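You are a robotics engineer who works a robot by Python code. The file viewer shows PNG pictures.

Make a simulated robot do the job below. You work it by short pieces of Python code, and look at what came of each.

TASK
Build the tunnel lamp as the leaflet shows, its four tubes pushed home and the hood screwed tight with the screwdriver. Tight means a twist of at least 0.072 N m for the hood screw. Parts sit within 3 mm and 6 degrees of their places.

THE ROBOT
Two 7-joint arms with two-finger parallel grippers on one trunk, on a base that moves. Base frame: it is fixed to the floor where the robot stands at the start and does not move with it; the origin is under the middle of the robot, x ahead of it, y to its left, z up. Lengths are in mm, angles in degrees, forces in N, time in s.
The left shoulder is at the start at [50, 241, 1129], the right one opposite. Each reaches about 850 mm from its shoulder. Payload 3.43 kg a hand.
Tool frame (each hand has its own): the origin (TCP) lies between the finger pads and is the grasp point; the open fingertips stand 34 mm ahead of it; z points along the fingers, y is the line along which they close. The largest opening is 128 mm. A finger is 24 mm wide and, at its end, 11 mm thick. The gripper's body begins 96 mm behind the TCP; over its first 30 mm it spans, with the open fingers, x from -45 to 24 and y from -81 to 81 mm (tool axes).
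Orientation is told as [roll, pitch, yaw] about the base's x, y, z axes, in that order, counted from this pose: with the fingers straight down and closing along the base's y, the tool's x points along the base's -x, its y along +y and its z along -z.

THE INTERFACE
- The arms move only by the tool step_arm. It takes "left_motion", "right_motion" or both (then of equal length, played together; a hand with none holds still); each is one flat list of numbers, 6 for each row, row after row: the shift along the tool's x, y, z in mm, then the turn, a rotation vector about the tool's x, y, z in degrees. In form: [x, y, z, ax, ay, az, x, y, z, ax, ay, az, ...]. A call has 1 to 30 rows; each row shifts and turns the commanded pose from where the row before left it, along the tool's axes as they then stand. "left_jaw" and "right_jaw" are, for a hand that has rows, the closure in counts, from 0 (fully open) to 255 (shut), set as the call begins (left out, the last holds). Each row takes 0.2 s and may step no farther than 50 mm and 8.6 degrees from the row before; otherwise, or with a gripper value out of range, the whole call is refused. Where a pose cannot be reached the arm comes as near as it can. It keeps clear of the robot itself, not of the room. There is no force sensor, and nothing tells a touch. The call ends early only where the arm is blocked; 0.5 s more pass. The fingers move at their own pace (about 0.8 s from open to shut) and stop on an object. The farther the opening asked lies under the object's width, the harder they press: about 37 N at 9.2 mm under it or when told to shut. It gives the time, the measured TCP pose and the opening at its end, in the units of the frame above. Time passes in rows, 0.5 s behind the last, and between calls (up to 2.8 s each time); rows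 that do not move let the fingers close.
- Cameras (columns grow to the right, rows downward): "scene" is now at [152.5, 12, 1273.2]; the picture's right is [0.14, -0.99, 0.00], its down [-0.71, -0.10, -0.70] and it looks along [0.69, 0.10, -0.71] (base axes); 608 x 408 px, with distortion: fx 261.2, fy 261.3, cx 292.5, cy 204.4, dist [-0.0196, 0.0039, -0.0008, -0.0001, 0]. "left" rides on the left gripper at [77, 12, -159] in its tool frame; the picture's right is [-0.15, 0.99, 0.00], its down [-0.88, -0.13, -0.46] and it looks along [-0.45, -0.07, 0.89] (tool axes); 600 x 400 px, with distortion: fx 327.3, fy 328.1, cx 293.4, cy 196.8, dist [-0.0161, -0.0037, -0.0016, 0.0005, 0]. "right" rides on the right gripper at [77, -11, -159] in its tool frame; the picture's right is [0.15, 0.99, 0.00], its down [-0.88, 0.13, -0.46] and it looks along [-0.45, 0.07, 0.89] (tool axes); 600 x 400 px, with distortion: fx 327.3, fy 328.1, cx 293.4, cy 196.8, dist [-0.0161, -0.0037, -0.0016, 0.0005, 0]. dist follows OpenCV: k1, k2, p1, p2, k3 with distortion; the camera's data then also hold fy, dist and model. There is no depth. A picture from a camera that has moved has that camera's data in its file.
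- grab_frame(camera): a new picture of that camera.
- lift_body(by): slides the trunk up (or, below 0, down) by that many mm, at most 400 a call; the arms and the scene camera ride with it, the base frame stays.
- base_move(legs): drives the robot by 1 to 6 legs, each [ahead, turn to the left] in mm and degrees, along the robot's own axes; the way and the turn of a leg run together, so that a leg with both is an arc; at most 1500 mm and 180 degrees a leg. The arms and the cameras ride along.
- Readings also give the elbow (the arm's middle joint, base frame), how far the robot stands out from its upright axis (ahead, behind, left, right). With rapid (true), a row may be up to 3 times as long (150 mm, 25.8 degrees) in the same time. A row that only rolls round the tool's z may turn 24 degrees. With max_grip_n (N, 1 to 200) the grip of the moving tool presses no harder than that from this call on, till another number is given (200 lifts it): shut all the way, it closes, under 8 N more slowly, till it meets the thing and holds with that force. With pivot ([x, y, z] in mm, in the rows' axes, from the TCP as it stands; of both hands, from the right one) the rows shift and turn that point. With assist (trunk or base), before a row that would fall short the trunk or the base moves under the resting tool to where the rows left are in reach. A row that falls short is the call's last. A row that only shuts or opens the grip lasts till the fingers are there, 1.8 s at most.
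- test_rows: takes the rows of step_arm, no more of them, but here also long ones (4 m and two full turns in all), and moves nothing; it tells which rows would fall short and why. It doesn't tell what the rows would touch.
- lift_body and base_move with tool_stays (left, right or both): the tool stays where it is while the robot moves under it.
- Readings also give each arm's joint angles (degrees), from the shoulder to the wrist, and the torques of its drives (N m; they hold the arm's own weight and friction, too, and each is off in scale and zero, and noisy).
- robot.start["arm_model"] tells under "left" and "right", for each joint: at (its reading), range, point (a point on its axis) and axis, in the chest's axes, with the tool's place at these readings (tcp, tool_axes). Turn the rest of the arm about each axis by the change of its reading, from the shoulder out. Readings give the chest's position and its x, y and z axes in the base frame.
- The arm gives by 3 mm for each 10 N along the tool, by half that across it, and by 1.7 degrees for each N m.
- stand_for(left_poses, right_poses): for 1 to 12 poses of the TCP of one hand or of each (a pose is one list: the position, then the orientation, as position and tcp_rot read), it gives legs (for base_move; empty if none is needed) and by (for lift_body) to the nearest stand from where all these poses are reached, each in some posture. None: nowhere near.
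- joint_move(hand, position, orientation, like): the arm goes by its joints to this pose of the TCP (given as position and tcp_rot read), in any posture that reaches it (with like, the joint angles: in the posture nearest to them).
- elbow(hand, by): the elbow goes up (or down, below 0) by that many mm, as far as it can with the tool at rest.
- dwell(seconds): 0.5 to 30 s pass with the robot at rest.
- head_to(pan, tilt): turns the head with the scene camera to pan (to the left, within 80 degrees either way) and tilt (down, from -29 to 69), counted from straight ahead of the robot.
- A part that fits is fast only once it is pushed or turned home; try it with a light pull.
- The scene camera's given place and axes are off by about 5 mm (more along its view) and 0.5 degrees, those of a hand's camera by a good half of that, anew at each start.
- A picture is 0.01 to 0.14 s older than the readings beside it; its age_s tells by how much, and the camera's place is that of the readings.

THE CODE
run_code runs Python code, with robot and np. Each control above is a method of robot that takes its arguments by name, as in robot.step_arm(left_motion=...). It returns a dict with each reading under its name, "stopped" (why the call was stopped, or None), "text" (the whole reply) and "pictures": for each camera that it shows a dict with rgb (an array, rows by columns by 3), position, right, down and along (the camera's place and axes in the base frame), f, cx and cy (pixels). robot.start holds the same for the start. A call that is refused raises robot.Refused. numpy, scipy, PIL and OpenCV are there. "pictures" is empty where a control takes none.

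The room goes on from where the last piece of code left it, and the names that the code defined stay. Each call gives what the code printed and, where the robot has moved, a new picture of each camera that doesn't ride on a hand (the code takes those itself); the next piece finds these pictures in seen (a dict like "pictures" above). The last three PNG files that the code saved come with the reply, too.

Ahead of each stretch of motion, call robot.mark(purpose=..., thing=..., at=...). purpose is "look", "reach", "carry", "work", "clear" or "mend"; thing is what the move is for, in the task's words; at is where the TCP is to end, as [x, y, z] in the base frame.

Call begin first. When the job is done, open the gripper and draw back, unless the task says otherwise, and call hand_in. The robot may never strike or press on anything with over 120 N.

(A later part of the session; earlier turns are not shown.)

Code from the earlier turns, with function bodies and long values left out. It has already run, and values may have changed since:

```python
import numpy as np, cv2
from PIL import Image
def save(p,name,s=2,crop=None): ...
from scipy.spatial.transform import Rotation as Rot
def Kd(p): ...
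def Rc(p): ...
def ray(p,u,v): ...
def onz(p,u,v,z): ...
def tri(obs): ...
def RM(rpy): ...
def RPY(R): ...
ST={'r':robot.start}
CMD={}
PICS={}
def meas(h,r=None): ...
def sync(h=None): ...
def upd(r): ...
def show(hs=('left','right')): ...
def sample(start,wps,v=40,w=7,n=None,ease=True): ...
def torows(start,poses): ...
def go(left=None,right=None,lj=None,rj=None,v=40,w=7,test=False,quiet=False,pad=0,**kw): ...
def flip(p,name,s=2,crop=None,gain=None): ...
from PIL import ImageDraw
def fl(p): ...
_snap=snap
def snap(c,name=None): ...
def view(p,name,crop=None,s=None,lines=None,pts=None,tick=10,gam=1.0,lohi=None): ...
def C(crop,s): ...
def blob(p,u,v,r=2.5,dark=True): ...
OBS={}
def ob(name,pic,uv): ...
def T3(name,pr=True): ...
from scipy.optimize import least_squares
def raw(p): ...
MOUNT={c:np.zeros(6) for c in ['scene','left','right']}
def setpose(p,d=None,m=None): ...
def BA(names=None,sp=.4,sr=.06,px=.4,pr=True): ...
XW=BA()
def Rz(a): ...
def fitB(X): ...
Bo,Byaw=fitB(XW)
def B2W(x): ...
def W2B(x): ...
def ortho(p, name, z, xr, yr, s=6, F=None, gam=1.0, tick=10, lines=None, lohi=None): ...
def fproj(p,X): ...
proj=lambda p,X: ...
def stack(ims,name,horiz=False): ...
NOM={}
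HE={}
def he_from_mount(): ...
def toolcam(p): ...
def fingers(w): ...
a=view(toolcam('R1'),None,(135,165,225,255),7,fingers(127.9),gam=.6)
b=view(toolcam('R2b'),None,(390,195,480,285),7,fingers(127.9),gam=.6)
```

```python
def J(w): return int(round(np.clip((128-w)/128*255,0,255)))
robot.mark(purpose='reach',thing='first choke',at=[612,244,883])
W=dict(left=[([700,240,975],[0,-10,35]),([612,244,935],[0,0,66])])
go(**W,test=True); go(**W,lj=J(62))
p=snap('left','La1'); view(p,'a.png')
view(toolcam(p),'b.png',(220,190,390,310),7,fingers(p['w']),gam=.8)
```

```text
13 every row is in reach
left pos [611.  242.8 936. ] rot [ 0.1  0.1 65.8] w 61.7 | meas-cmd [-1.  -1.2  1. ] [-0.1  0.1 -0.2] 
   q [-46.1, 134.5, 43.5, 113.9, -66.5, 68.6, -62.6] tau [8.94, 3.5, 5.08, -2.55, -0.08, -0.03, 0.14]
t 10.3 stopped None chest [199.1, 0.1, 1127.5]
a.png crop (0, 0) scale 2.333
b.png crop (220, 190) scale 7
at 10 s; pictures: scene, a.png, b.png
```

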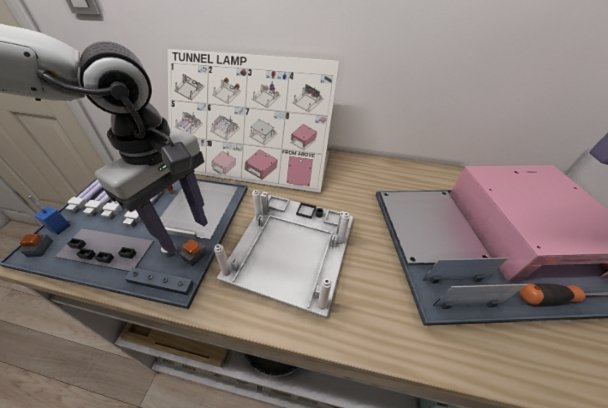

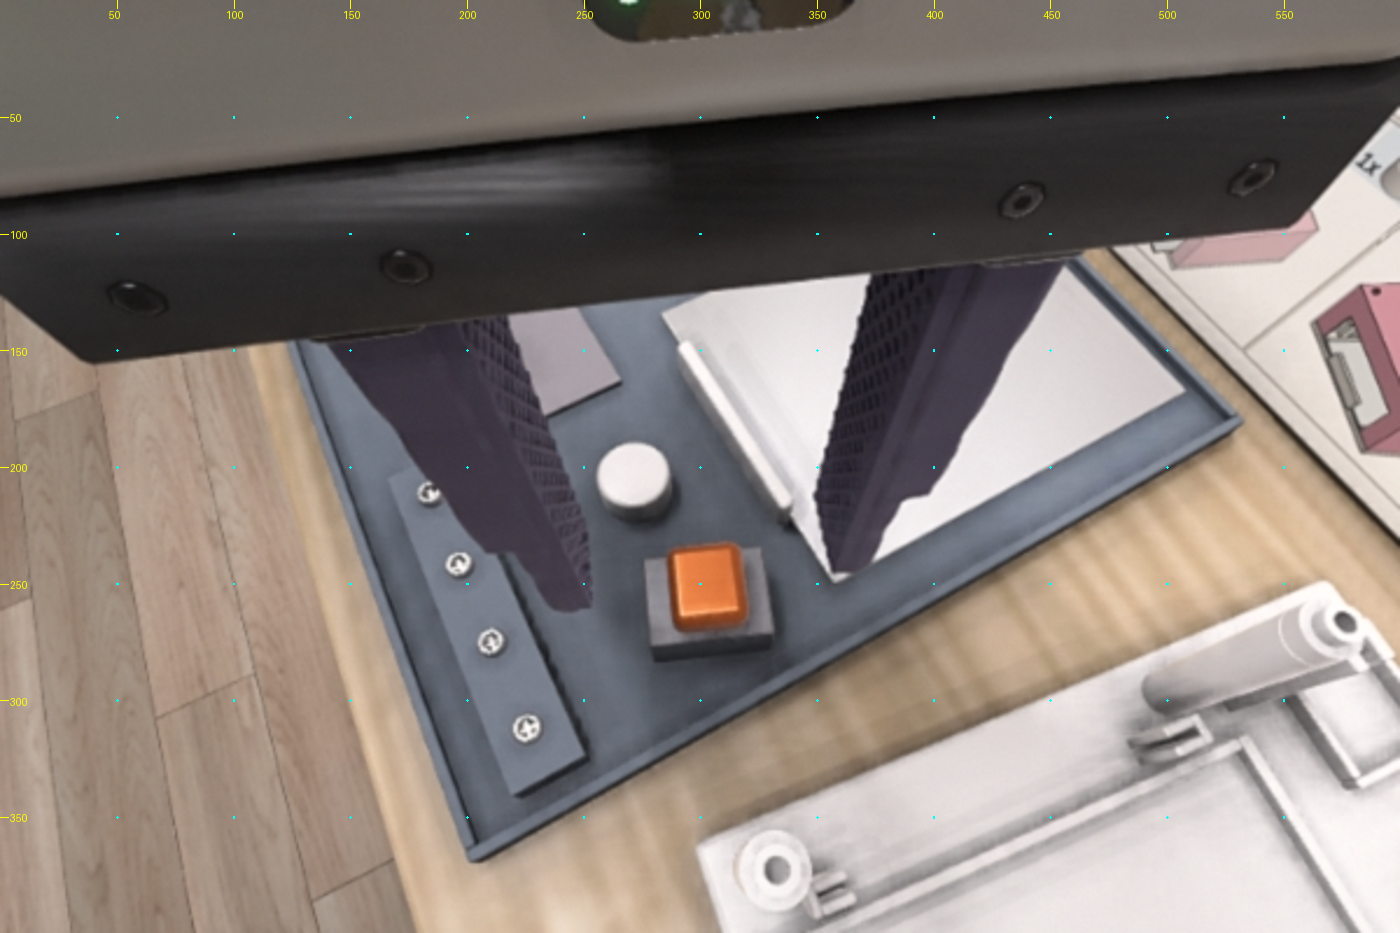

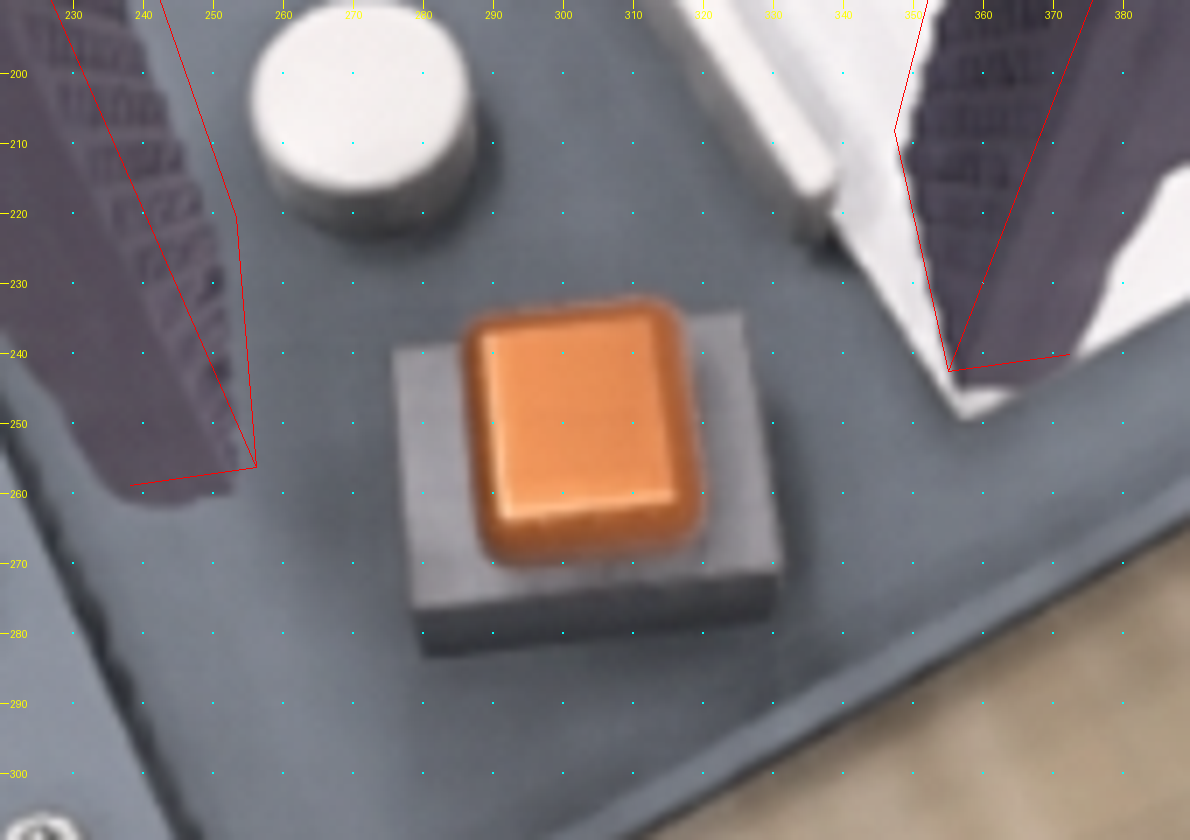

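```python
cb=C((220,190),7); ca=C((0,0),1400/600)
ob('pFL','La1',blob('La1',*ca(777,870),r=8)); ob('pBL','La1',blob('La1',*ca(1345,622),r=7))
ob('knob','La1',cb(361,96)); ob('cFL','La1',ca(697,847))
ob('c2a','La1',cb(411,609)); ob('c2b','La1',cb(783,568)); ob('c2c','La1',cb(393,350)); ob('c2ab','La1',cb(422,657))
for n,uv in (('s2',(459,564)),('s3',(490,642)),('s4',(527,728))): ob(n,'La1',ca(*uv))
ob('trFR','La1',cb(964,419)); ob('trBR','La1',ca(1186,391)); ob('trFL','La1',ca(663,315)); ob('wBR','La1',ca(622,380))
for n in ['tim2','c1a','rk1','trH1','trFL']: OBS.pop(n)
FING={'left':[(128.1,12,1,C((130,190),7)(481,544)),(128.1,-12,1,C((130,190),7)(481,297)),(128.1,12,-1,C((385,170),7)(793-630,481)),(128.1,-12,-1,C((385,170),7)(727-630,245)),(61.7,12,1,cb(233,491)),(61.7,12,-1,cb(957,389))],
      'right':[(127.9,12,1,C((135,165),7)(447,490)),(127.9,-12,1,C((135,165),7)(517,265)),(127.9,12,-1,C((390,195),7)(777-630,499)),(127.9,-12,-1,C((390,195),7)(775-630,240))]}
FP=np.array([1.2,34,12.])
def BA(names=None,sp=.4,sr=.06,px=.4,pr=True):
    global FP
    names=[n for n in (names or OBS) if len(OBS[n])>1]
    pics=sorted({k for n in names for k in OBS[n]}); cams=list(MOUNT)
    X0=np.array([T3(n,False) for n in names])
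    idx={k:[i for i,n in enumerate(names) if k in OBS[n]] for k in pics}
    UV={k:np.array([OBS[names[i]][k] for i in idx[k]]) for k in pics}
    n0=27
    def f(x):
        M=x[:18].reshape(3,6); fp=x[18:21]; dn=x[21:27].reshape(2,3); D=x[n0:n0+6*len(pics)].reshape(-1,6); X=x[n0+6*len(pics):].reshape(-1,3); res=[]
        for j,k in enumerate(pics):
            p=setpose(PICS[k],D[j],M[cams.index(PICS[k]['cam'])]); e=((proj(p,X[idx[k]])-UV[k])/px).ravel()
            res.append(np.sign(e)*np.sqrt(2*(np.sqrt(1+e*e)-1)))
        for j,h in enumerate(['left','right']):
            t,R=NOM[h]; m=M[j+1]; HE[h]=(t+dn[j]+R@m[:3],R@Rot.from_rotvec(m[3:],degrees=True).as_matrix())
            q=toolcam('L1' if h=='left' else 'R1')
            res.append(((proj(q,[[np.sign(a)*fp[2],s*(w/2+fp[0]),fp[1]] for w,a,s,uv in FING[h]])-[uv for *_,uv in FING[h]])/.35).ravel())
        res.append((fp-[1.2,34,12])/[1,.7,.5]); res.append(dn.ravel()/.5)
        res.append((M/np.array([[4,4,5,.4,.4,.4],[2,2,3,.25,.25,.25],[2,2,3,.25,.25,.25]])).ravel()); res.append((D/np.array([sp]*3+[sr]*3)).ravel())
        return np.concatenate(res)
    s=least_squares(f,np.r_[np.concatenate([MOUNT[c] for c in cams]),FP,np.zeros(6),np.zeros(6*len(pics)),X0.ravel()],x_scale='jac',max_nfev=25)
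    f(s.x); M=s.x[:18].reshape(3,6); FP=s.x[18:21].copy()
    for c,m in zip(cams,M): MOUNT[c]=m.copy()
    for k in PICS:
        if k not in pics: setpose(PICS[k])
    if pr:
        cov=np.sqrt(np.diag(np.linalg.inv(s.jac.T@s.jac)))[:18].reshape(3,6)
        for c,sd in zip(cams,cov): print(c,np.round(MOUNT[c],2).tolist(),np.round(sd,2).tolist())
        print('cost',round(s.cost,1),len(s.fun)-len(s.x),'FP',FP,'HE',HE['left'][0],HE['right'][0]); print({k:np.round(d,2).tolist() for k,d in zip(pics,s.x[n0:n0+6*len(pics)].reshape(-1,6))})
    return dict(zip(names,s.x[n0+6*len(pics):].reshape(-1,3)))
XW=BA()
for n in XW:
    if 'La1' in OBS[n]: T3(n)
Bo,Byaw=fitB(XW)
def vtcp(p):
    if isinstance(p,str): p=PICS[p]
    t,R=HE[p['cam']]; Rt=Rc(p)@R.T; return p['position']-Rt@t,Rt
t,R=vtcp('La1'); print(t,RPY(R))
z=XW['c2a'][2]
q=np.array([onz(PICS['La1'],*cb(*uv),z) for uv in [(411,609),(783,568),(743,313),(393,350)]]); print(q,q.mean(0),np.linalg.norm(q-np.roll(q,1,0),axis=1),np.degrees(np.arctan2(*(q[1]+q[2]-q[0]-q[3])[1::-1])))
```

```text
scene [-3.32, 0.29, -3.76, 0.43, 0.63, 0.23] [1.15, 1.39, 1.09, 0.16, 0.12, 0.1]
left [2.38, -2.07, -0.26, -0.09, -0.2, -0.09] [0.6, 0.69, 1.05, 0.12, 0.11, 0.07]
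right [0.24, 0.03, 2.68, 0.22, 0.04, 0.02] [0.67, 0.77, 1.05, 0.14, 0.12, 0.07]
cost 45.0 136 FP [ 1.4 34.  11.7] HE [  75.2    8.4 -159.8] [  76.1  -11.7 -156. ]
{'L1': [-0.23, -0.06, 0.06, -0.02, 0.03, 0.0], 'La1': [0.04, -0.03, -0.08, 0.01, 0.01, 0.01], 'R1': [-0.11, -0.07, -0.11, -0.02, 0.03, -0.01], 'R2b': [0.32, 0.13, 0.11, 0.05, -0.05, -0.06], 'S2': [-0.02, 0.03, 0.02, -0.0, -0.01, -0.01]}
pFL [583.  170.  924.1] {'S2': (-0.2, -0.1), 'L1': (-0.0, 0.2), 'R1': (0.1, 0.1), 'La1': (0.6, 0.3)}
pBL [723.6 140.5 924.8] {'S2': (-0.1, 0.0), 'L1': (-0.1, -0.1), 'La1': (0.3, 0.4)}
cFL [571.2 184.8 840.5] {'S2': (0.0, 0.2), 'L1': (0.4, -0.3), 'R1': (-0.0, -0.0), 'La1': (-0.5, -0.9)}
wBR [633.5 342.8 841.2] {'L1': (-0.1, -0.4), 'S2': (0.1, 0.0), 'La1': (-0.6, 0.3)}
knob [614.8 297.9 852.3] {'L1': (-0.1, -0.0), 'S2': (0.1, -0.1), 'La1': (-0.2, 0.1)}
c2a [589.4 239.2 858.4] {'L1': (0.3, -0.4), 'S2': (-0.8, 0.5), 'La1': (1.3, 0.3)}
c2b [624.  222.1 859.7] {'L1': (0.2, -0.5), 'S2': (-0.4, 0.4), 'La1': (0.4, 0.1)}
c2c [601.6 265.2 860.5] {'L1': (0.2, -0.1), 'S2': (-0.2, 0.2), 'La1': (0.3, -0.4)}
c2ab [588.6 238.8 841.4] {'L1': (0.0, 0.5), 'S2': (-0.0, -0.2), 'La1': (0.6, -0.1)}
s2 [548.6 299.1 855.1] {'L1': (-0.0, 0.0), 'S2': (0.1, -0.0), 'La1': (-0.2, -0.1)}
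s3 [546.3 269.2 855.1] {'L1': (-0.0, -0.0), 'S2': (0.0, 0.0), 'La1': (-0.0, 0.0)}
s4 [544.6 239.3 854.7] {'L1': (-0.1, 0.3), 'S2': (0.3, -0.3), 'La1': (-0.2, -0.1)}
trFR [655.3 228.6 841.5] {'L1': (-0.1, -0.2), 'S2': (-0.2, 0.1), 'La1': (0.1, 0.4)}
trBR [819.4 217.8 843.8] {'L1': (0.1, -0.1), 'S2': (0.1, 0.0), 'La1': (-0.6, -0.3)}
B [634.4  65.4 924.4] -11.82 143.6419158765744 184.08682440859454
[612.2 243.  937.1] [-0.1  0.  65.9]
[[588.7 239.5 859.6]
 [623.8 222.3 859.6]
 [636.2 248.3 859.6]
 [601.4 265.3 859.6]] [612.5 243.9 859.6] [28.7 39.2 28.8 38.8] -26.021155685675314
at 10 s; pictures: none, as the robot has not moved
```

```python
OFF={'left':(np.zeros(3),np.eye(3)),'right':(np.zeros(3),np.eye(3))}
def setoff(p):
    if isinstance(p,str): p=PICS[p]
    t,R=vtcp(p); c,Q=p['cmd']; OFF[p['cam']]=(c-t,Q@R.T); print('vis',t,np.round(RPY(R),2).tolist(),'cmd-vis',c-t,np.round(Rot.from_matrix(Q@R.T).as_rotvec(degrees=True),2).tolist())
def V(h,pos,rot,*a):
    R=RM(rot) if np.ndim(rot)==1 else rot
    return (np.array(pos,float)+OFF[h][0],OFF[h][1]@R,*a)
def grip(h,jaw,n=1,quiet=False,**kw):
    r=upd(robot.step_arm(**{h+'_motion':[0.]*6*n,h+'_jaw':int(jaw)},**kw))
    if not quiet: print(h,'width',r[h+'_grip_width'],r['stopped'],'t',r['clock'])
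    return r
setoff('La1')
go(left=[V('left',[612.5,243.9,884],[0,0,64])],v=25)
grip('left',255)
p=snap('left','La2'); setoff(p)
robot.mark(purpose='carry',thing='first choke',at=list(B2W([127.5,-70,884])))
tg=B2W([127.5,-70,905])
W=dict(left=[V('left',[614,243,950],[0,0,62]),V('left',[680,150,990],[0,0,25]),V('left',tg+[0,8,75],[0,0,Byaw]),V('left',tg,[0,0,Byaw],25)])
go(**W,test=True)
view('La2','a.png',(200,170,420,320))
```

```text
vis [612.2 243.  937.1] [-0.07, 0.02, 65.87] cmd-vis [-0.2  1.  -2.1] [0.05, 0.05, 0.13]
left pos [613.9 241.7 906. ] rot [ 1.8 -0.3 64.5] w 62.3 | meas-cmd [ 1.6 -3.2 24.1] [1.  1.4 0.4] 
   q [-50.8, 137.2, 41.9, 112.1, -68.3, 65.5, -63.7] tau [-6.72, 3.58, -4.92, 5.46, 0.19, -3.36, -0.12]
t 11.5 stopped None chest [195.8, -1.6, 1129.4]
left width 53.8 stopped in row 1 (left hand): the arm was blocked; the commanded pose is now the measured one t 12.6
vis [608.  240.9 904.9] [4.17, -0.19, 63.47] cmd-vis [  4.3   4.  -23. ] [-1.96, -3.61, 0.65]
17 left hand would fall short: row 8, 9, 10, 11, 12, 13, 14, 16 (row 8: joint 1, 2 at its end (1 is at the shoulder); short by 26.0 mm and 6.0 degrees; another posture of the arm reaches the last pose; with assist the robot looks for a place from which the rows are in reach)
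a.png crop (200, 170) scale 6.364
at 13 s; pictures: scene, a.png
```

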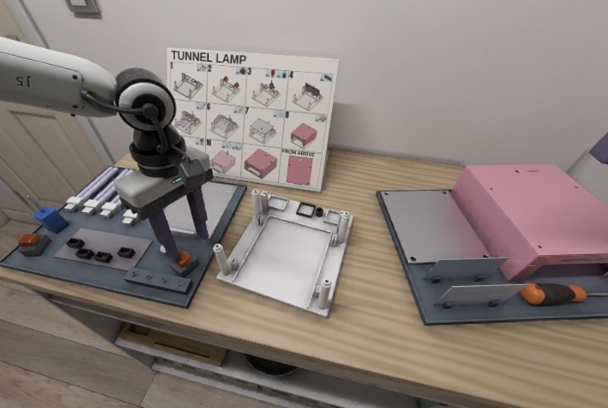

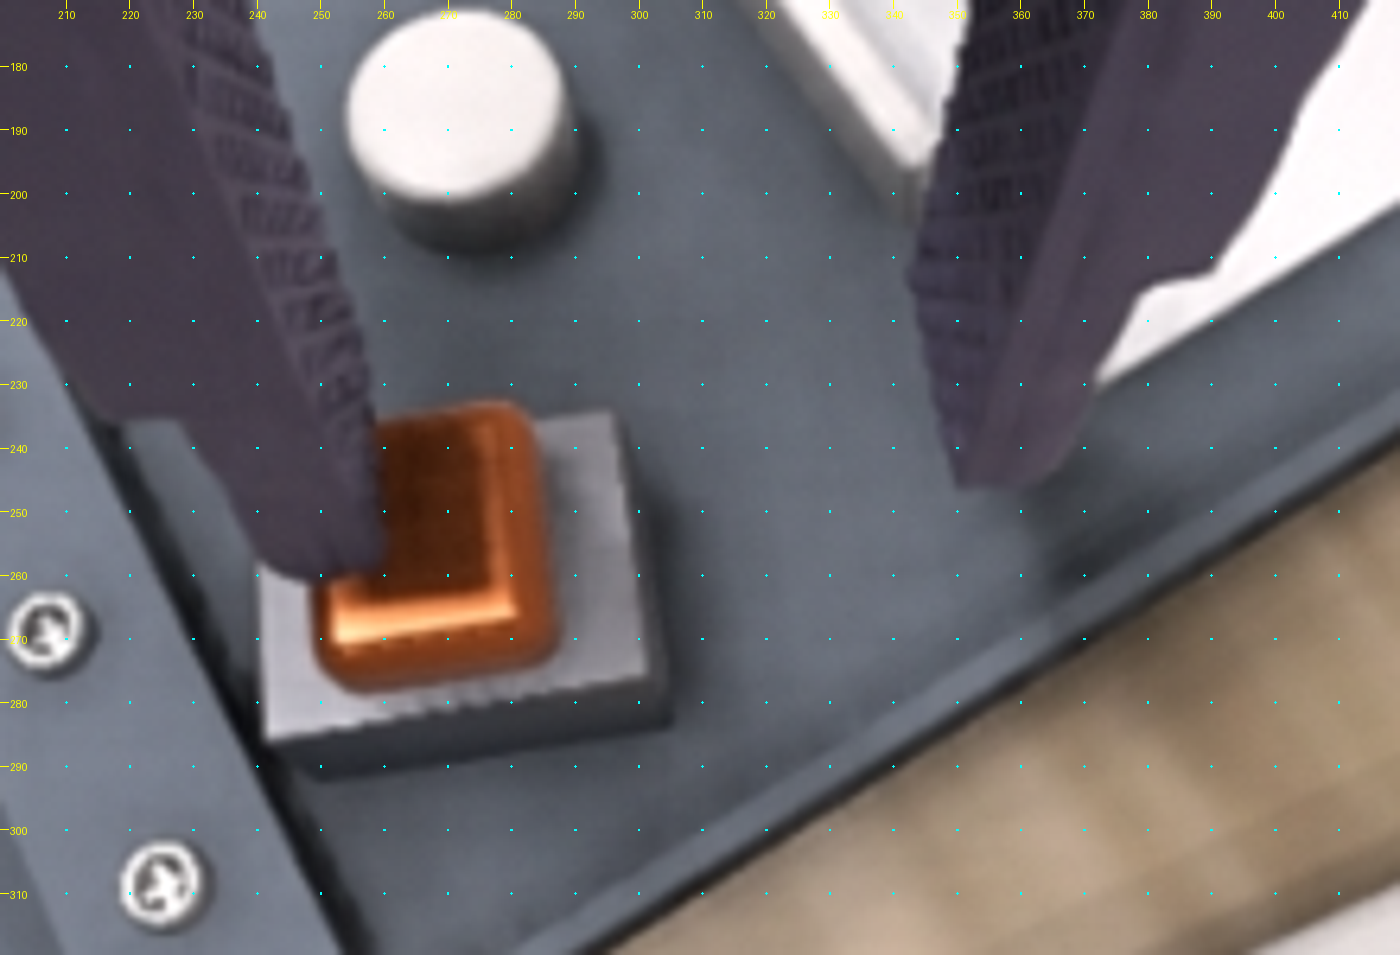

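```python
show(['left']); sync('left')
cb=C((200,170),6.364)
q=np.array([onz(PICS['La2'],*cb(*uv),859.6) for uv in [(266,738),(647,675),(611,410)]]); print(q,(q[0]+q[2])/2,np.degrees(np.arctan2(*(q[1]-q[0])[1::-1])))
c=(q[0]+q[2])/2
print('knob',onz(PICS['La2'],*cb(455,104),852.3),'s3',onz(PICS['La2'],*cb(46,630),855))
setoff('La1')
robot.mark(purpose='mend',thing='first choke',at=[c[0],c[1],884])
p0=CMD['left'][0]
go(left=[(p0+[0,0,12],[2,0,64]),V('left',[c[0],c[1],920],[0,0,62])],lj=J(56),v=15)
p=snap('left','La3'); setoff(p); view(p,'a.png',(170,160,420,340))
```

```text
left pos [609.9 244.2 906. ] rot [ 4.3 -0.2 63.7] w 53.8 | meas-cmd [-2.4 -0.7 24.1] [ 2.   3.7 -0.4] 
   q [-50.9, 138.4, 41.9, 110.9, -66.1, 67.5, -65.4] tau [7.79, 2.77, 3.19, -0.91, 0.25, 0.35, 0.1]
t 12.6 stopped stopped in row 1 (left hand): the arm was blocked; the commanded pose is now the measured one chest [198.7, -0.6, 1127.3]
[[556.9 241.2 859.6]
 [591.3 224.1 859.6]
 [604.  249.5 859.6]] [580.4 245.3 859.6] -26.404235035309558
knob [611.6 295.2 852.3] s3 [542.9 266.3 855. ]
vis [612.2 243.  937.1] [-0.07, 0.02, 65.87] cmd-vis [-0.2  1.  -2.1] [0.05, 0.05, 0.13]
left pos [581.2 245.7 917.5] rot [-0.6  0.2 62.3] w 56.5 | meas-cmd [ 1.  -0.7 -0.4] [-0.5 -0.5  0.2] 
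   q [-44.2, 131.5, 39.6, 121.7, -70.8, 64.9, -61.8] tau [8.71, 3.35, 5.16, -2.19, 0.02, 0.02, 0.0]
t 14.4 stopped None chest [199.1, 0.0, 1127.6]
vis [578.7 246.1 915.9] [-0.6, 0.08, 62.18] cmd-vis [1.5 0.3 2. ] [0.4, 0.54, -0.05]
a.png crop (170, 160) scale 5.556
at 14 s; pictures: scene, a.png
```

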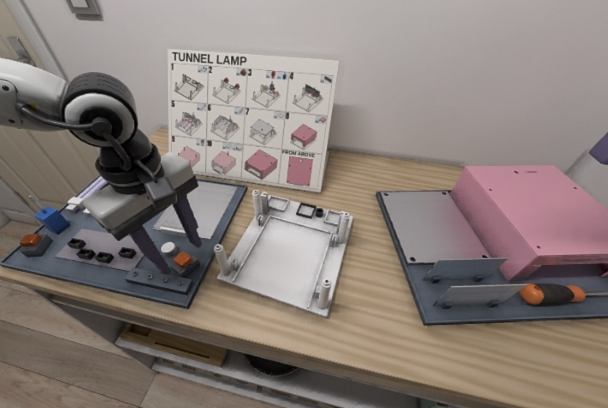

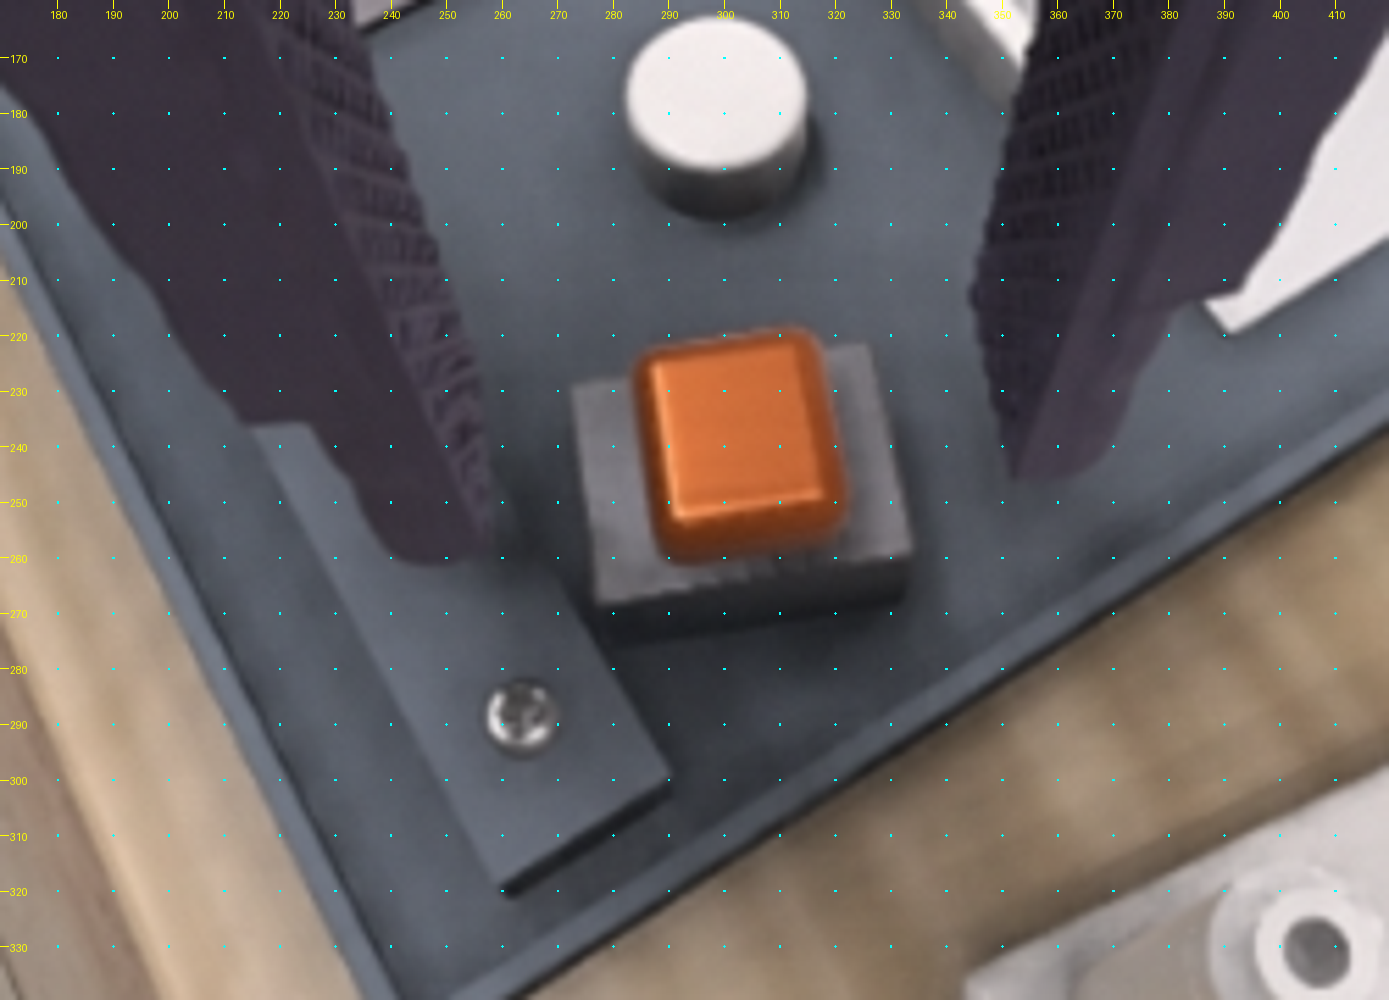

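```python
cb=C((170,160),5.556)
p=PICS['La3']
for n,uv in [('knob',cb(716,92)),('s4',cb(521,716)),('pFL',blob(p,*cb(1317,952),r=9)),('trFR',cb(1232,335))]:
    ob(n,'La3',uv); print(n,proj(p,XW[n])[0]-uv)
XW=BA(sp=.7,sr=.1)
setoff('La3')
q=np.array([onz(p,*cb(*uv),859.8) for uv in [(597,601),(913,549),(868,343),(571,386)]]); print(q,q.mean(0),np.linalg.norm(q-np.roll(q,1,0),axis=1),np.degrees(np.arctan2(*(q[1]+q[2]-q[0]-q[3])[1::-1])))
print([onz(p,*cb(*uv),851.5) for uv in [(506,885),(673,771),(560,580)]], XW['rk3'],XW['rk2'])
```

```text
knob [ 2.6 -1.9]
s4 [ 3.6 -3.1]
pFL [ 4.  -4.7]
trFR [ 2.6 -3.2]
scene [-3.11, -0.0, -3.83, 0.38, 0.58, 0.19] [1.31, 1.53, 1.27, 0.18, 0.14, 0.13]
left [2.32, -1.92, -0.19, -0.04, -0.2, -0.1] [0.62, 0.71, 1.08, 0.14, 0.12, 0.07]
right [0.25, -0.13, 2.6, 0.16, 0.02, -0.02] [0.71, 0.78, 1.07, 0.15, 0.13, 0.07]
cost 44.9 144 FP [ 1.4 34.1 11.7] HE [  75.3    8.4 -159.7] [  75.9  -11.7 -156.1]
{'L1': [-0.51, -0.1, 0.19, -0.04, 0.07, 0.04], 'La1': [-0.0, -0.23, 0.06, 0.02, 0.07, 0.05], 'La3': [0.07, 0.05, -0.41, -0.01, -0.05, -0.03], 'R1': [-0.01, -0.03, -0.02, -0.01, 0.01, -0.04], 'R2b': [0.52, 0.23, 0.12, 0.08, -0.07, -0.1], 'S2': [-0.07, 0.09, 0.05, -0.01, -0.03, -0.03]}
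vis [581.2 246.3 916.6] [-0.5, 0.13, 62.32] cmd-vis [-1.   0.   1.3] [0.4, 0.43, -0.18]
[[558.8 244.2 859.8]
 [593.9 226.9 859.8]
 [606.2 251.9 859.8]
 [571.6 269.4 859.8]] [582.6 248.1 859.8] [28.3 39.1 27.9 38.7] -26.558387499680318
[array([532.1, 224.5, 851.5]), array([555.5, 223.7, 851.5]), array([557.3, 251.5, 851.5])] [540.2 343.8 851.1] [555.5 222.4 848.7]
at 14 s; pictures: none, as the robot has not moved
```

```python
def snap(c,name=None):
    p=fl(_snap(c)); p['st']=ST['r']; setpose(p)
    if name: PICS[name]=p
    return p
def dev(h): return meas(h)[0]-CMD[h][0]
robot.mark(purpose='reach',thing='first choke',at=[582.6,248.1,896])
go(left=[V('left',[582.6,248.1,896],[0,0,63.5])],lj=J(36),v=10)
if abs(dev('left')[2])<3:
    grip('left',255)
p=snap('left','La4'); setoff(p); view(p,'a.png',(200,160,420,320))
```

```text
left pos [582.9 247.3 895.3] rot [ 0.1  0.  63.6] w 36.2 | meas-cmd [ 1.3 -0.8 -2. ] [-0.4 -0.3  0.3] 
   q [-46.9, 132.9, 38.1, 121.3, -72.9, 62.3, -59.7] tau [8.64, 3.82, 5.22, -2.21, 0.01, -0.01, 0.09]
t 15.5 stopped None chest [199.2, 0.0, 1127.6]
left width 23.6 None t 16.3
vis [583.3 246.2 896. ] [0.1, -0.1, 63.45] cmd-vis [-1.7  2.   1.3] [0.27, 0.38, -0.14]
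a.png crop (200, 160) scale 6.25
at 16 s; pictures: scene, a.png
```

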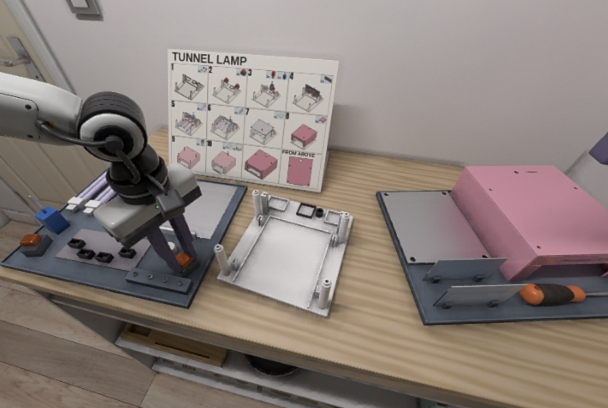

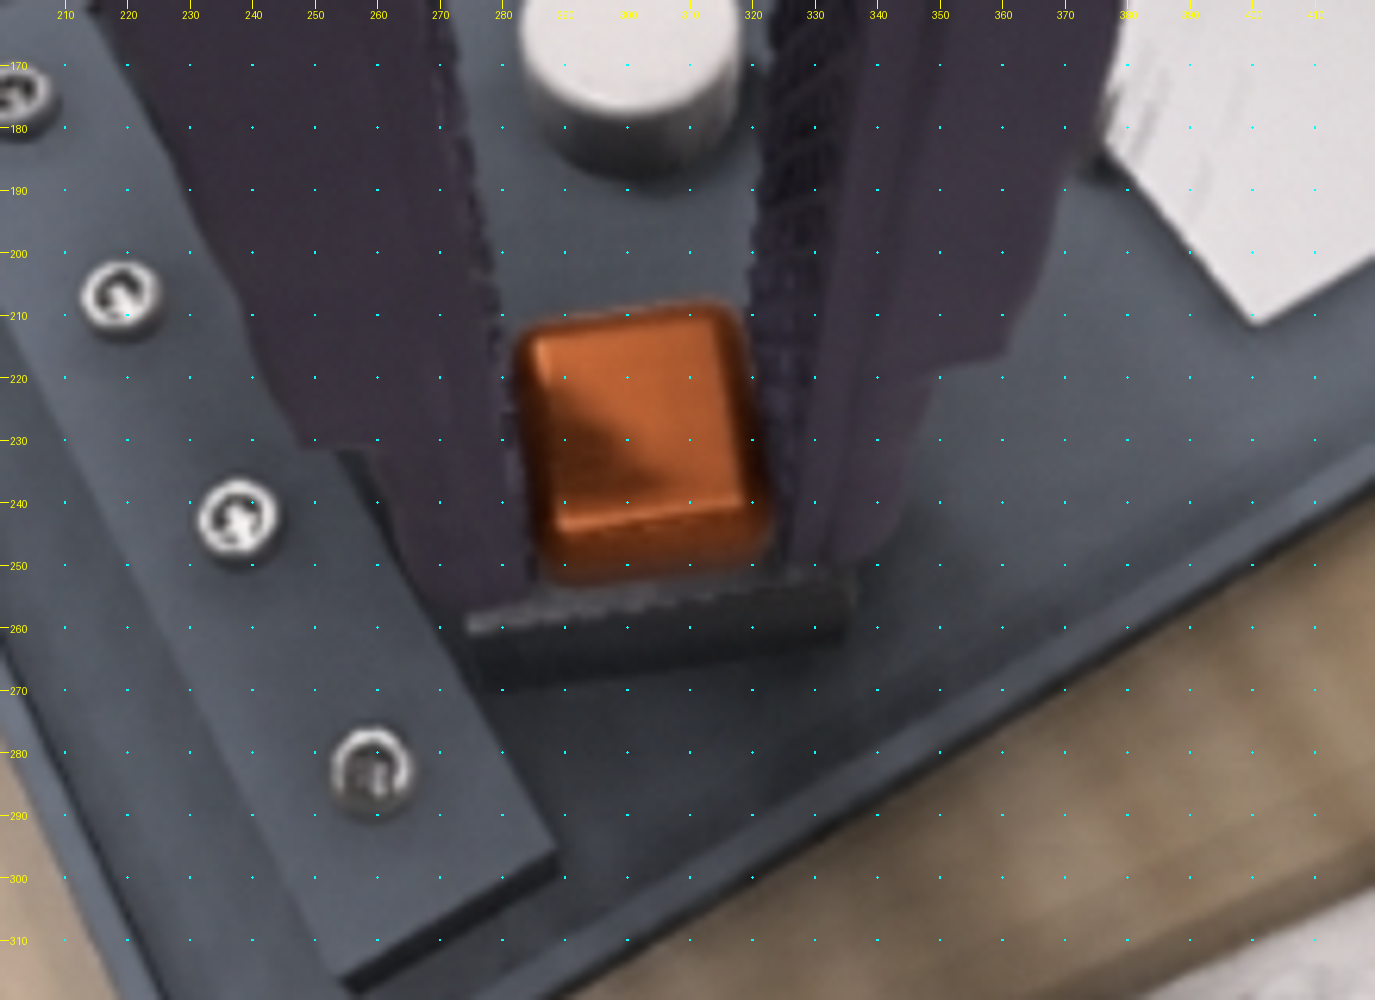

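```python
AM=robot.start['arm_model']
def rodr(a,t):
    K=np.array([[0,-a[2],a[1]],[a[2],0,-a[0]],[-a[1],a[0],0]]); return np.eye(3)+np.sin(t)*K+(1-np.cos(t))*K@K
def chest():
    r=ST['r']; return np.array(r['chest position'],float),np.array(r['chest axes'],float).T
def FK(h,q,ch=None,full=False):
    m=AM[h]; R=np.eye(3); t=np.zeros(3); P_=[];A_=[]
    for i in range(7):
        a=np.array(m['axis'][i]); a=a/np.linalg.norm(a); p=np.array(m['point'][i])
        P_.append(R@p+t); A_.append(R@a)
        Q=rodr(a,np.radians(q[i]-m['at'][i])); t=t+R@(p-Q@p); R=R@Q
    c,Rch=ch or chest()
    pos=Rch@(R@np.array(m['tcp'])+t)+c; Rt=Rch@R@np.array(m['tool_axes']).T
    if full: return pos,Rt,np.array(P_)@Rch.T+c,np.array(A_)@Rch.T
    return pos,Rt
def IK(h,pos,R,q0,ch=None,it=80,center=.0,lim=True):
    rg=np.array(AM[h]['range']); q=np.array(q0,float); R=RM(R) if np.ndim(R)==1 else R
    for k in range(it):
        p,Q,P_,A_=FK(h,q,ch,True)
        e=np.r_[pos-p,200*Rot.from_matrix(R@Q.T).as_rotvec()]
        Jm=np.r_[np.cross(A_,p-P_).T,200*A_.T]
        n=np.linalg.norm(e); 
        if n<.05 and (center==0 or k>40): break
        if n>60: e=e*60/n
        act=np.ones(7)
        for _ in range(3):
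            Ja=Jm*act; Jp=Ja.T@np.linalg.inv(Ja@Ja.T+25*np.eye(6)); dq=np.degrees(Jp@e)
            if center and k<40:
                g=np.exp(-(q-rg[:,0])/12)-np.exp(-(rg[:,1]-q)/12); dq=dq+(np.eye(7)-Jp@Ja)@(g*act)*center
            bad=((q+dq<rg[:,0])|(q+dq>rg[:,1]))&(act>0)
            if not lim or not bad.any(): break
            act[bad]=0
        q=q+dq
        if lim: q=np.clip(q,rg[:,0],rg[:,1])
    p,Q=FK(h,q,ch); err=np.linalg.norm(np.r_[pos-p,200*Rot.from_matrix(R@Q.T).as_rotvec()])
    return q,err,np.min(np.minimum(q-rg[:,0],rg[:,1]-q))
print(FK('left',ST['r']['left_joint angles'])[0],FK('right',ST['r']['right_joint angles'])[0])
def best(h,pos,rot,seeds,ch=None):
    out=[]
    for s in seeds:
        b=None
        for q7 in (-120,0,120):
            s=np.array(s,float); s[6]=q7; r=IK(h,np.array(pos,float),rot,s,ch,center=15)
            if b is None or (r[1]>1,-r[2] if r[1]<=1 else r[1])<(b[1]>1,-b[2] if b[1]<=1 else b[1]): b=r
        out.append(b)
    return out
seedF=[-45,135,42,112,-68,66,0]; seedN=[100,40,-90,100,-70,90,0]
for n,pos,rot in [('rp',B2W([127.5,-70,896]),[0,0,-12]),('rp hi',B2W([127.5,-70,985]),[0,0,-12]),('lp',B2W([127.5,70,896]),[0,0,-12]),('tim',B2W([129,0,900]),[0,0,-12]),('tube',B2W([40,-60,910]),[0,0,-12]),('FR',B2W([-72,-92,960]),[0,0,-12]),('ch1',[582,566,890],[0,0,100]),('timer',[637,567,900],[0,0,-17]),('t1',[725,572,880],[0,0,176]),('red',[777,373,890],[0,0,0])]:
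    print(n,[(np.round(q).astype(int).tolist(),round(e,1),round(m)) for q,e,m in best('left',pos,rot,[seedF,seedN])])
```

```text
[582.9 247.7 895.2] [ 636.6 -367.2 1140.4]
rp [([-65, 143, 61, 108, -77, 44, -127], np.float64(153.7), 1), ([95, -3, -98, 52, -81, 86, -137], np.float64(0.0), 20)]
rp hi [([-62, 143, 70, 105, -72, 53, -128], np.float64(144.0), 4), ([105, -5, -99, 49, -72, 92, -140], np.float64(0.0), 18)]
lp [([-62, 147, 53, 95, -68, 52, -142], np.float64(83.5), 0), ([95, 16, -99, 63, -82, 85, -146], np.float64(0.0), 26)]
tim [([-58, 146, 52, 104, -70, 45, -135], np.float64(122.6), 1), ([96, 7, -101, 59, -79, 85, -141], np.float64(0.0), 30)]
tube [([-65, 145, 65, 113, -76, 53, -120], np.float64(101.7), 1), ([101, 10, -102, 84, -78, 82, -120], np.float64(0.0), 33)]
FR [([-61, 145, 75, 125, -70, 64, -107], np.float64(81.1), 2), ([112, 12, -99, 107, -70, 80, -100], np.float64(0.0), 35)]
ch1 [([-18, 102, 6, 88, -78, 78, -80], np.float64(0.0), 37), ([97, 88, -97, 88, -90, 89, -79], np.float64(0.0), 26)]
timer [([-38, 121, 7, 75, -55, 66, 153], np.float64(0.0), 19), ([101, 77, -102, 75, -87, 89, 161], np.float64(0.0), 11)]
t1 [([-66, 136, 16, 44, -34, 70, -26], np.float64(0.0), 0), ([95, 56, -104, 44, -81, 85, -16], np.float64(0.0), 30)]
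red [([-66, 145, 37, 62, -52, 69, -170], np.float64(0.0), 0), ([94, 44, -98, 62, -85, 87, -163], np.float64(0.0), 9)]
at 16 s; pictures: none, as the robot has not moved
```

```python
q0=np.array(ST['r']['left_joint angles'])
qa,e,m=IK('left',np.array([590,247,1000.]),[0,0,60],q0); print(qa,e,m)
for end in [B2W([127.5,-70,1010]),B2W([100,-30,1010])]:
    qb,e,m=IK('left',end,[0,0,-12],[105,-5,-99,49,-72,92,-140],center=15); print(qb,e,m)
    for s in np.linspace(0,1,11):
        p,R,P_,_=FK('left',qa+(qb-qa)*s,full=True); print('  ',p,RPY(R),'elbow',P_[3])
```

```text
[-36.1 132.1  44.8 115.9 -59.8  76.6 -69.8] 0.01953466256720701 14.94646651293499
[ 108.7   -6.  -102.1   46.   -67.1   93.2 -141.5] 0.00023917646439622754 17.02035945438682
   [ 590.  247. 1000.] [-0. -0. 60.] elbow [ 388.4  462.1 1295.5]
   [ 613.6  344.1 1025.5] [-7.7  4.8 72.5] elbow [ 321.8  509.6 1265.8]
   [ 614.7  413.7 1015. ] [-13.5  14.4  79.5] elbow [ 277.7  540.1 1207. ]
   [619.5 436.2 974.5] [-18.   26.   79.8] elbow [ 267.7  551.1 1133.8]
   [641.7 405.  926.9] [-23.1  36.6  72.4] elbow [ 294.3  542.  1064.9]
   [675.6 328.7 895.8] [-30.4  43.   57.3] elbow [ 350.8  513.2 1017.8]
   [705.4 227.2 891. ] [-37.4  42.8  37.9] elbow [ 422.5  467.2 1004.2]
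   [720.1 125.5 905.9] [-38.5  36.3  20.4] elbow [ 491.2  407.4 1027.3]
   [723.   44.4 929.5] [-31.8  25.6   7.2] elbow [ 540.1  338.1 1080.7]
   [728.2  -6.1 960. ] [-18.5  13.   -2.9] elbow [ 557.7  264.1 1151.1]
   [ 744.8  -29.3 1010. ] [ -0.  -0. -12.] elbow [ 540.4  189.9 1221.6]
[ 111.7    5.3 -103.8   63.   -65.5   89.9 -137. ] 5.053153835936148e-05 25.072493253608798
   [ 590.  247. 1000.] [-0. -0. 60.] elbow [ 388.4  462.1 1295.5]
   [ 607.8  336.5 1024. ] [-7.   3.9 71.2] elbow [ 322.9  506.5 1271. ]
   [ 607.3  398.  1017.8] [-12.7  12.4  77.2] elbow [ 278.2  536.6 1218.8]
   [611.  417.2 986.8] [-17.7  22.8  76.8] elbow [ 265.   550.4 1152. ]
   [629.8 389.9 949.9] [-23.4  32.3  69.3] elbow [ 286.4  546.9 1087.6]
   [659.2 323.6 926.3] [-30.6  37.8  54.8] elbow [ 336.9  526.4 1041.9]
   [685.4 234.8 923.5] [-37.   37.3  36.8] elbow [ 404.1  490.5 1026.6]
   [698.7 144.4 935.9] [-37.9  31.1  20.2] elbow [ 471.5  441.6 1045.7]
   [701.5  71.7 953.5] [-31.4  21.5   7.1] elbow [ 523.3  383.  1095.3]
   [707.   28.4 974.1] [-18.4  10.7  -3.3] elbow [ 547.5  318.1 1164.3]
   [ 726.1   15.5 1010. ] [ -0.  -0. -12.] elbow [ 539.   250.8 1238. ]
at 16 s; pictures: none, as the robot has not moved
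```

```python
def swing(h,qa,qb):
    ps=np.array([FK(h,qa+(qb-qa)*s)[0] for s in np.linspace(0,1,15)]); d=ps[-1]-ps[0]; d/=np.linalg.norm(d)
    return ps[:,2].min(),np.linalg.norm(np.cross(ps-ps[0],d),axis=1).max()
for st in [[590,247,1035.],[570,330,1020.],[560,400,1010.]]:
    qa,e,m=IK('left',np.array(st),[0,0,55],q0); print(st,qa,round(e,1))
    for end in [[730,20,1040],[680,150,1040],[640,250,1030]]:
        for q1 in (80,110,135):
            qb,e,m=IK('left',np.array(end,float),[0,0,0],[q1,10,-100,70,-70,92,-130])
            if e<1: print('   ',end,np.round(qb),np.array(swing('left',qa,qb)))
```

```text
[590, 247, 1035.0] [-33.5 132.3  47.5 113.  -56.3  81.7 -76.2] 0.0
    [730, 20, 1040] [ 108.    5.  -92.   59.  -74.   99. -125.] [941.9 144.9]
    [730, 20, 1040] [ 112.    5.  -99.   59.  -68.   95. -126.] [946.2 138.1]
    [730, 20, 1040] [ 115.    4. -105.   59.  -62.   92. -128.] [949.6 132.3]
    [680, 150, 1040] [ 109.   32.  -91.   88.  -74.  100. -122.] [979.8 109.9]
    [680, 150, 1040] [ 116.   31. -100.   88.  -68.   95. -124.] [983.6 106.2]
    [680, 150, 1040] [ 121.   30. -107.   88.  -64.   90. -126.] [985.6 103.1]
    [640, 250, 1030] [ 110.   51.  -91.  102.  -74.  102. -128.] [988.4 170.1]
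    [640, 250, 1030] [ 118.   51. -102.  102.  -70.   97. -129.] [988.3 165.9]
    [640, 250, 1030] [ 125.   49. -110.  102.  -67.   93. -131.] [988.1 161.4]
[570, 330, 1020.0] [-25.9 117.4  38.7 116.1 -63.8  87.7 -84.6] 0.0
    [730, 20, 1040] [ 108.    5.  -92.   59.  -74.   99. -125.] [929.9 114.8]
    [730, 20, 1040] [ 112.    5.  -99.   59.  -68.   95. -126.] [933.3 108.3]
    [730, 20, 1040] [ 115.    4. -105.   59.  -62.   92. -128.] [935.9 102.9]
    [680, 150, 1040] [ 109.   32.  -91.   88.  -74.  100. -122.] [965.6  65.8]
    [680, 150, 1040] [ 116.   31. -100.   88.  -68.   95. -124.] [967.4  61.9]
    [680, 150, 1040] [ 121.   30. -107.   88.  -64.   90. -126.] [968.9  59.3]
    [640, 250, 1030] [ 110.   51.  -91.  102.  -74.  102. -128.] [976.   48.1]
    [640, 250, 1030] [ 118.   51. -102.  102.  -70.   97. -129.] [975.4  47.3]
    [640, 250, 1030] [ 125.   49. -110.  102.  -67.   93. -131.] [974.9  47.7]
[560, 400, 1010.0] [-18.9 105.6  32.4 113.3 -71.4  95.6 -94. ] 0.0
    [730, 20, 1040] [ 108.    5.  -92.   59.  -74.   99. -125.] [916.6 111.2]
    [730, 20, 1040] [ 112.    5.  -99.   59.  -68.   95. -126.] [918.9 105.9]
    [730, 20, 1040] [ 115.    4. -105.   59.  -62.   92. -128.] [920.7 101.8]
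    [680, 150, 1040] [ 109.   32.  -91.   88.  -74.  100. -122.] [951.6  69.2]
    [680, 150, 1040] [ 116.   31. -100.   88.  -68.   95. -124.] [952.6  68. ]
    [680, 150, 1040] [ 121.   30. -107.   88.  -64.   90. -126.] [953.3  67.4]
    [640, 250, 1030] [ 110.   51.  -91.  102.  -74.  102. -128.] [965.   51.8]
    [640, 250, 1030] [ 118.   51. -102.  102.  -70.   97. -129.] [964.2  54.3]
    [640, 250, 1030] [ 125.   49. -110.  102.  -67.   93. -131.] [963.4  57.2]
at 16 s; pictures: none, as the robot has not moved
```

```python
robot.mark(purpose='carry',thing='first choke',at=[745,-29,897])
go(left=[([584,247,930],[0,0,63]),([590,247,1025],[0,0,56])])
try:
    r=upd(robot.joint_move(hand='left',position=[685,130,1045],orientation=[0,0,-8],like=[121,28,-107,85,-64,90,-126]))
    CMD['left']=(np.array([685,130,1045.]),RM([0,0,-8])); show(['left'])
except robot.Refused as e: print(e)
p=snap('left','La5'); setoff(p); view(p,'a.png')
```

```text
left pos [ 590.7  248.1 1021.6] rot [-0.7  0.2 56.1] w 23.6 | meas-cmd [ 0.7  1.1 -3.4] [-0.6 -0.5  0.1] 
   q [-34.9, 131.0, 47.0, 114.6, -58.5, 79.7, -74.5] tau [8.19, 4.57, 5.88, -4.23, -0.08, -0.06, 0.1]
t 17.7 stopped None chest [198.4, -0.1, 1130.1]
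it found no way there; nothing moved
vis [ 590.2  248.6 1021.7] [-0.69, 0.15, 55.96] cmd-vis [-0.2 -1.6  3.3] [0.51, 0.49, 0.04]
a.png crop (0, 0) scale 2.333
at 18 s; pictures: scene, a.png
```

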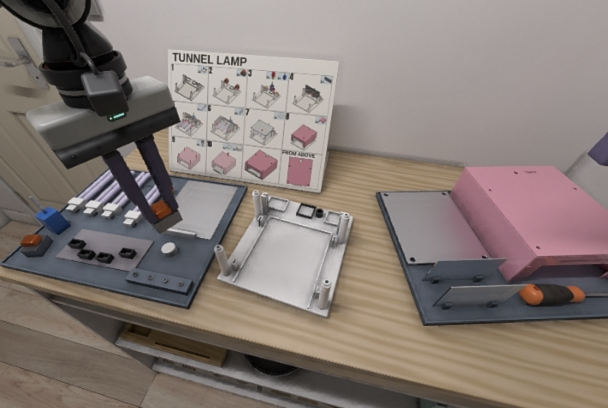

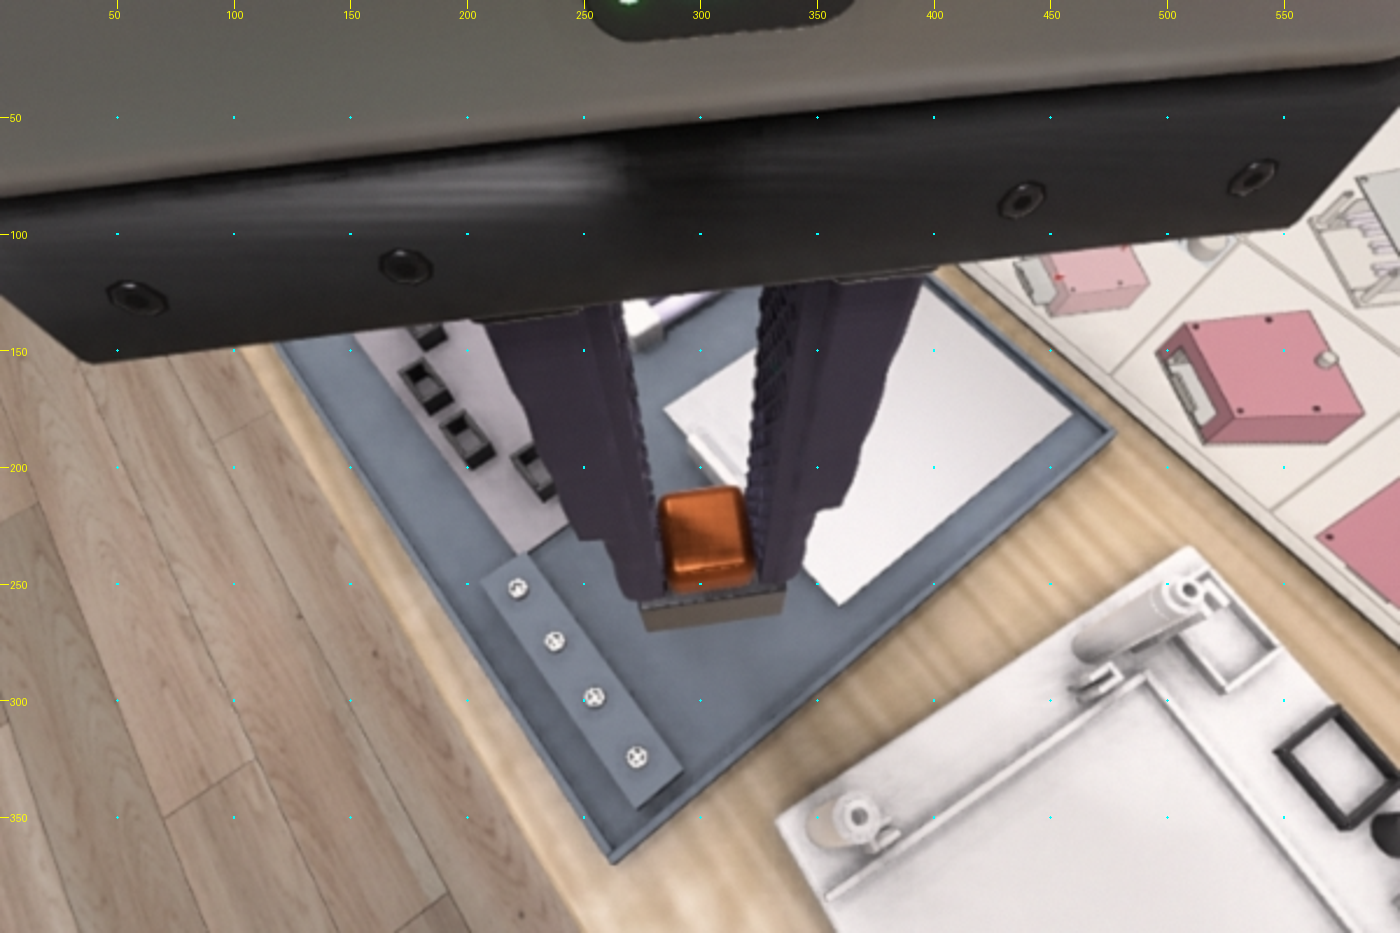

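```python
qa=np.array(ST['r']['left_joint angles']); cands=[]
for end in [[685,130,1045],[660,180,1040],[660,180,1010],[640,220,1030],[640,220,1000],[620,250,1030],[600,250,1020],[620,170,1030],[600,150,1020]]:
    for yaw in (10,):
      for q1 in (90,140,170):
        qb,e,m=IK('left',np.array(end,float),[0,0,yaw],[q1,40,-q1+10,90,-70,92,-110])
        if e<1:
            s=swing('left',qa,qb); print(end,np.round(qb),np.array(s),'sink',round(min(1021.7,end[2])-s[0])); cands.append((end,yaw,qb,s))
```

```text
[685, 130, 1045] [ 104.   28.  -83.   85.  -78.  105. -110.] [971.6 105.1] sink 50
[685, 130, 1045] [ 127.   24. -117.   85.  -56.   85. -119.] [984.7  91.3] sink 37
[685, 130, 1045] [ 135.   19. -130.   85.  -45.   77. -125.] [988.5  82.5] sink 33
[660, 180, 1040] [ 103.   38.  -82.   95.  -78.  105. -111.] [980.1 109.9] sink 42
[660, 180, 1040] [ 131.   34. -119.   95.  -58.   84. -119.] [989.3  96.7] sink 32
[660, 180, 1040] [ 140.   28. -134.   95.  -47.   76. -126.] [992.6  88. ] sink 29
[660, 180, 1010] [ 101.   39.  -83.   98.  -80.  102. -110.] [963.8 111.4] sink 46
[660, 180, 1010] [ 128.   35. -121.   98.  -60.   80. -118.] [975.5  94.9] sink 35
[660, 180, 1010] [ 137.   29. -134.   98.  -50.   72. -124.] [981.1  86.8] sink 29
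[640, 220, 1030] [ 102.   47.  -81.  102.  -78.  105. -112.] [982.6 130.2] sink 39
[640, 220, 1030] [ 133.   42. -122.  102.  -60.   84. -121.] [987.4 115.5] sink 34
[640, 220, 1030] [ 143.   35. -137.  102.  -51.   75. -127.] [990.3 104.2] sink 31
[640, 220, 1000] [  99.   48.  -83.  104.  -80.  102. -112.] [964.8 137.6] sink 35
[640, 220, 1000] [ 131.   42. -124.  104.  -63.   80. -120.] [971.8 118.2] sink 28
[640, 220, 1000] [ 140.   36. -138.  104.  -53.   71. -125.] [973.2 108.9] sink 27
[620, 250, 1030] [ 102.   53.  -80.  107.  -77.  107. -114.] [989.5 162.2] sink 32
[620, 250, 1030] [ 136.   48. -124.  107.  -61.   85. -122.] [989.9 143.7] sink 32
[620, 250, 1030] [ 147.   41. -140.  107.  -53.   76. -128.] [990.8 130.6] sink 31
[600, 250, 1020] [ 101.   56.  -80.  112.  -76.  105. -111.] [987.6 157.3] sink 32
[600, 250, 1020] [ 138.   51. -125.  112.  -62.   84. -119.] [989.6 140.8] sink 30
[600, 250, 1020] [ 149.   43. -141.  112.  -54.   75. -125.] [991.7 127.9] sink 28
[620, 170, 1030] [ 103.   41.  -81.  105.  -76.  104. -103.] [985.2  46.1] sink 36
[620, 170, 1030] [ 133.   36. -119.  105.  -58.   81. -113.] [999.4  42.7] sink 22
[620, 170, 1030] [ 143.   30. -134.  105.  -48.   73. -120.] [1004.7   54.4] sink 17
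[600, 150, 1020] [103.  39. -81. 110. -75. 102. -98.] [983.6  39.6] sink 36
[600, 150, 1020] [ 133.   35. -119.  110.  -58.   79. -108.] [1002.3   21.5] sink 18
[600, 150, 1020] [ 144.   28. -132.  110.  -48.   70. -115.] [1008.1   36.4] sink 12
at 18 s; pictures: none, as the robot has not moved
```

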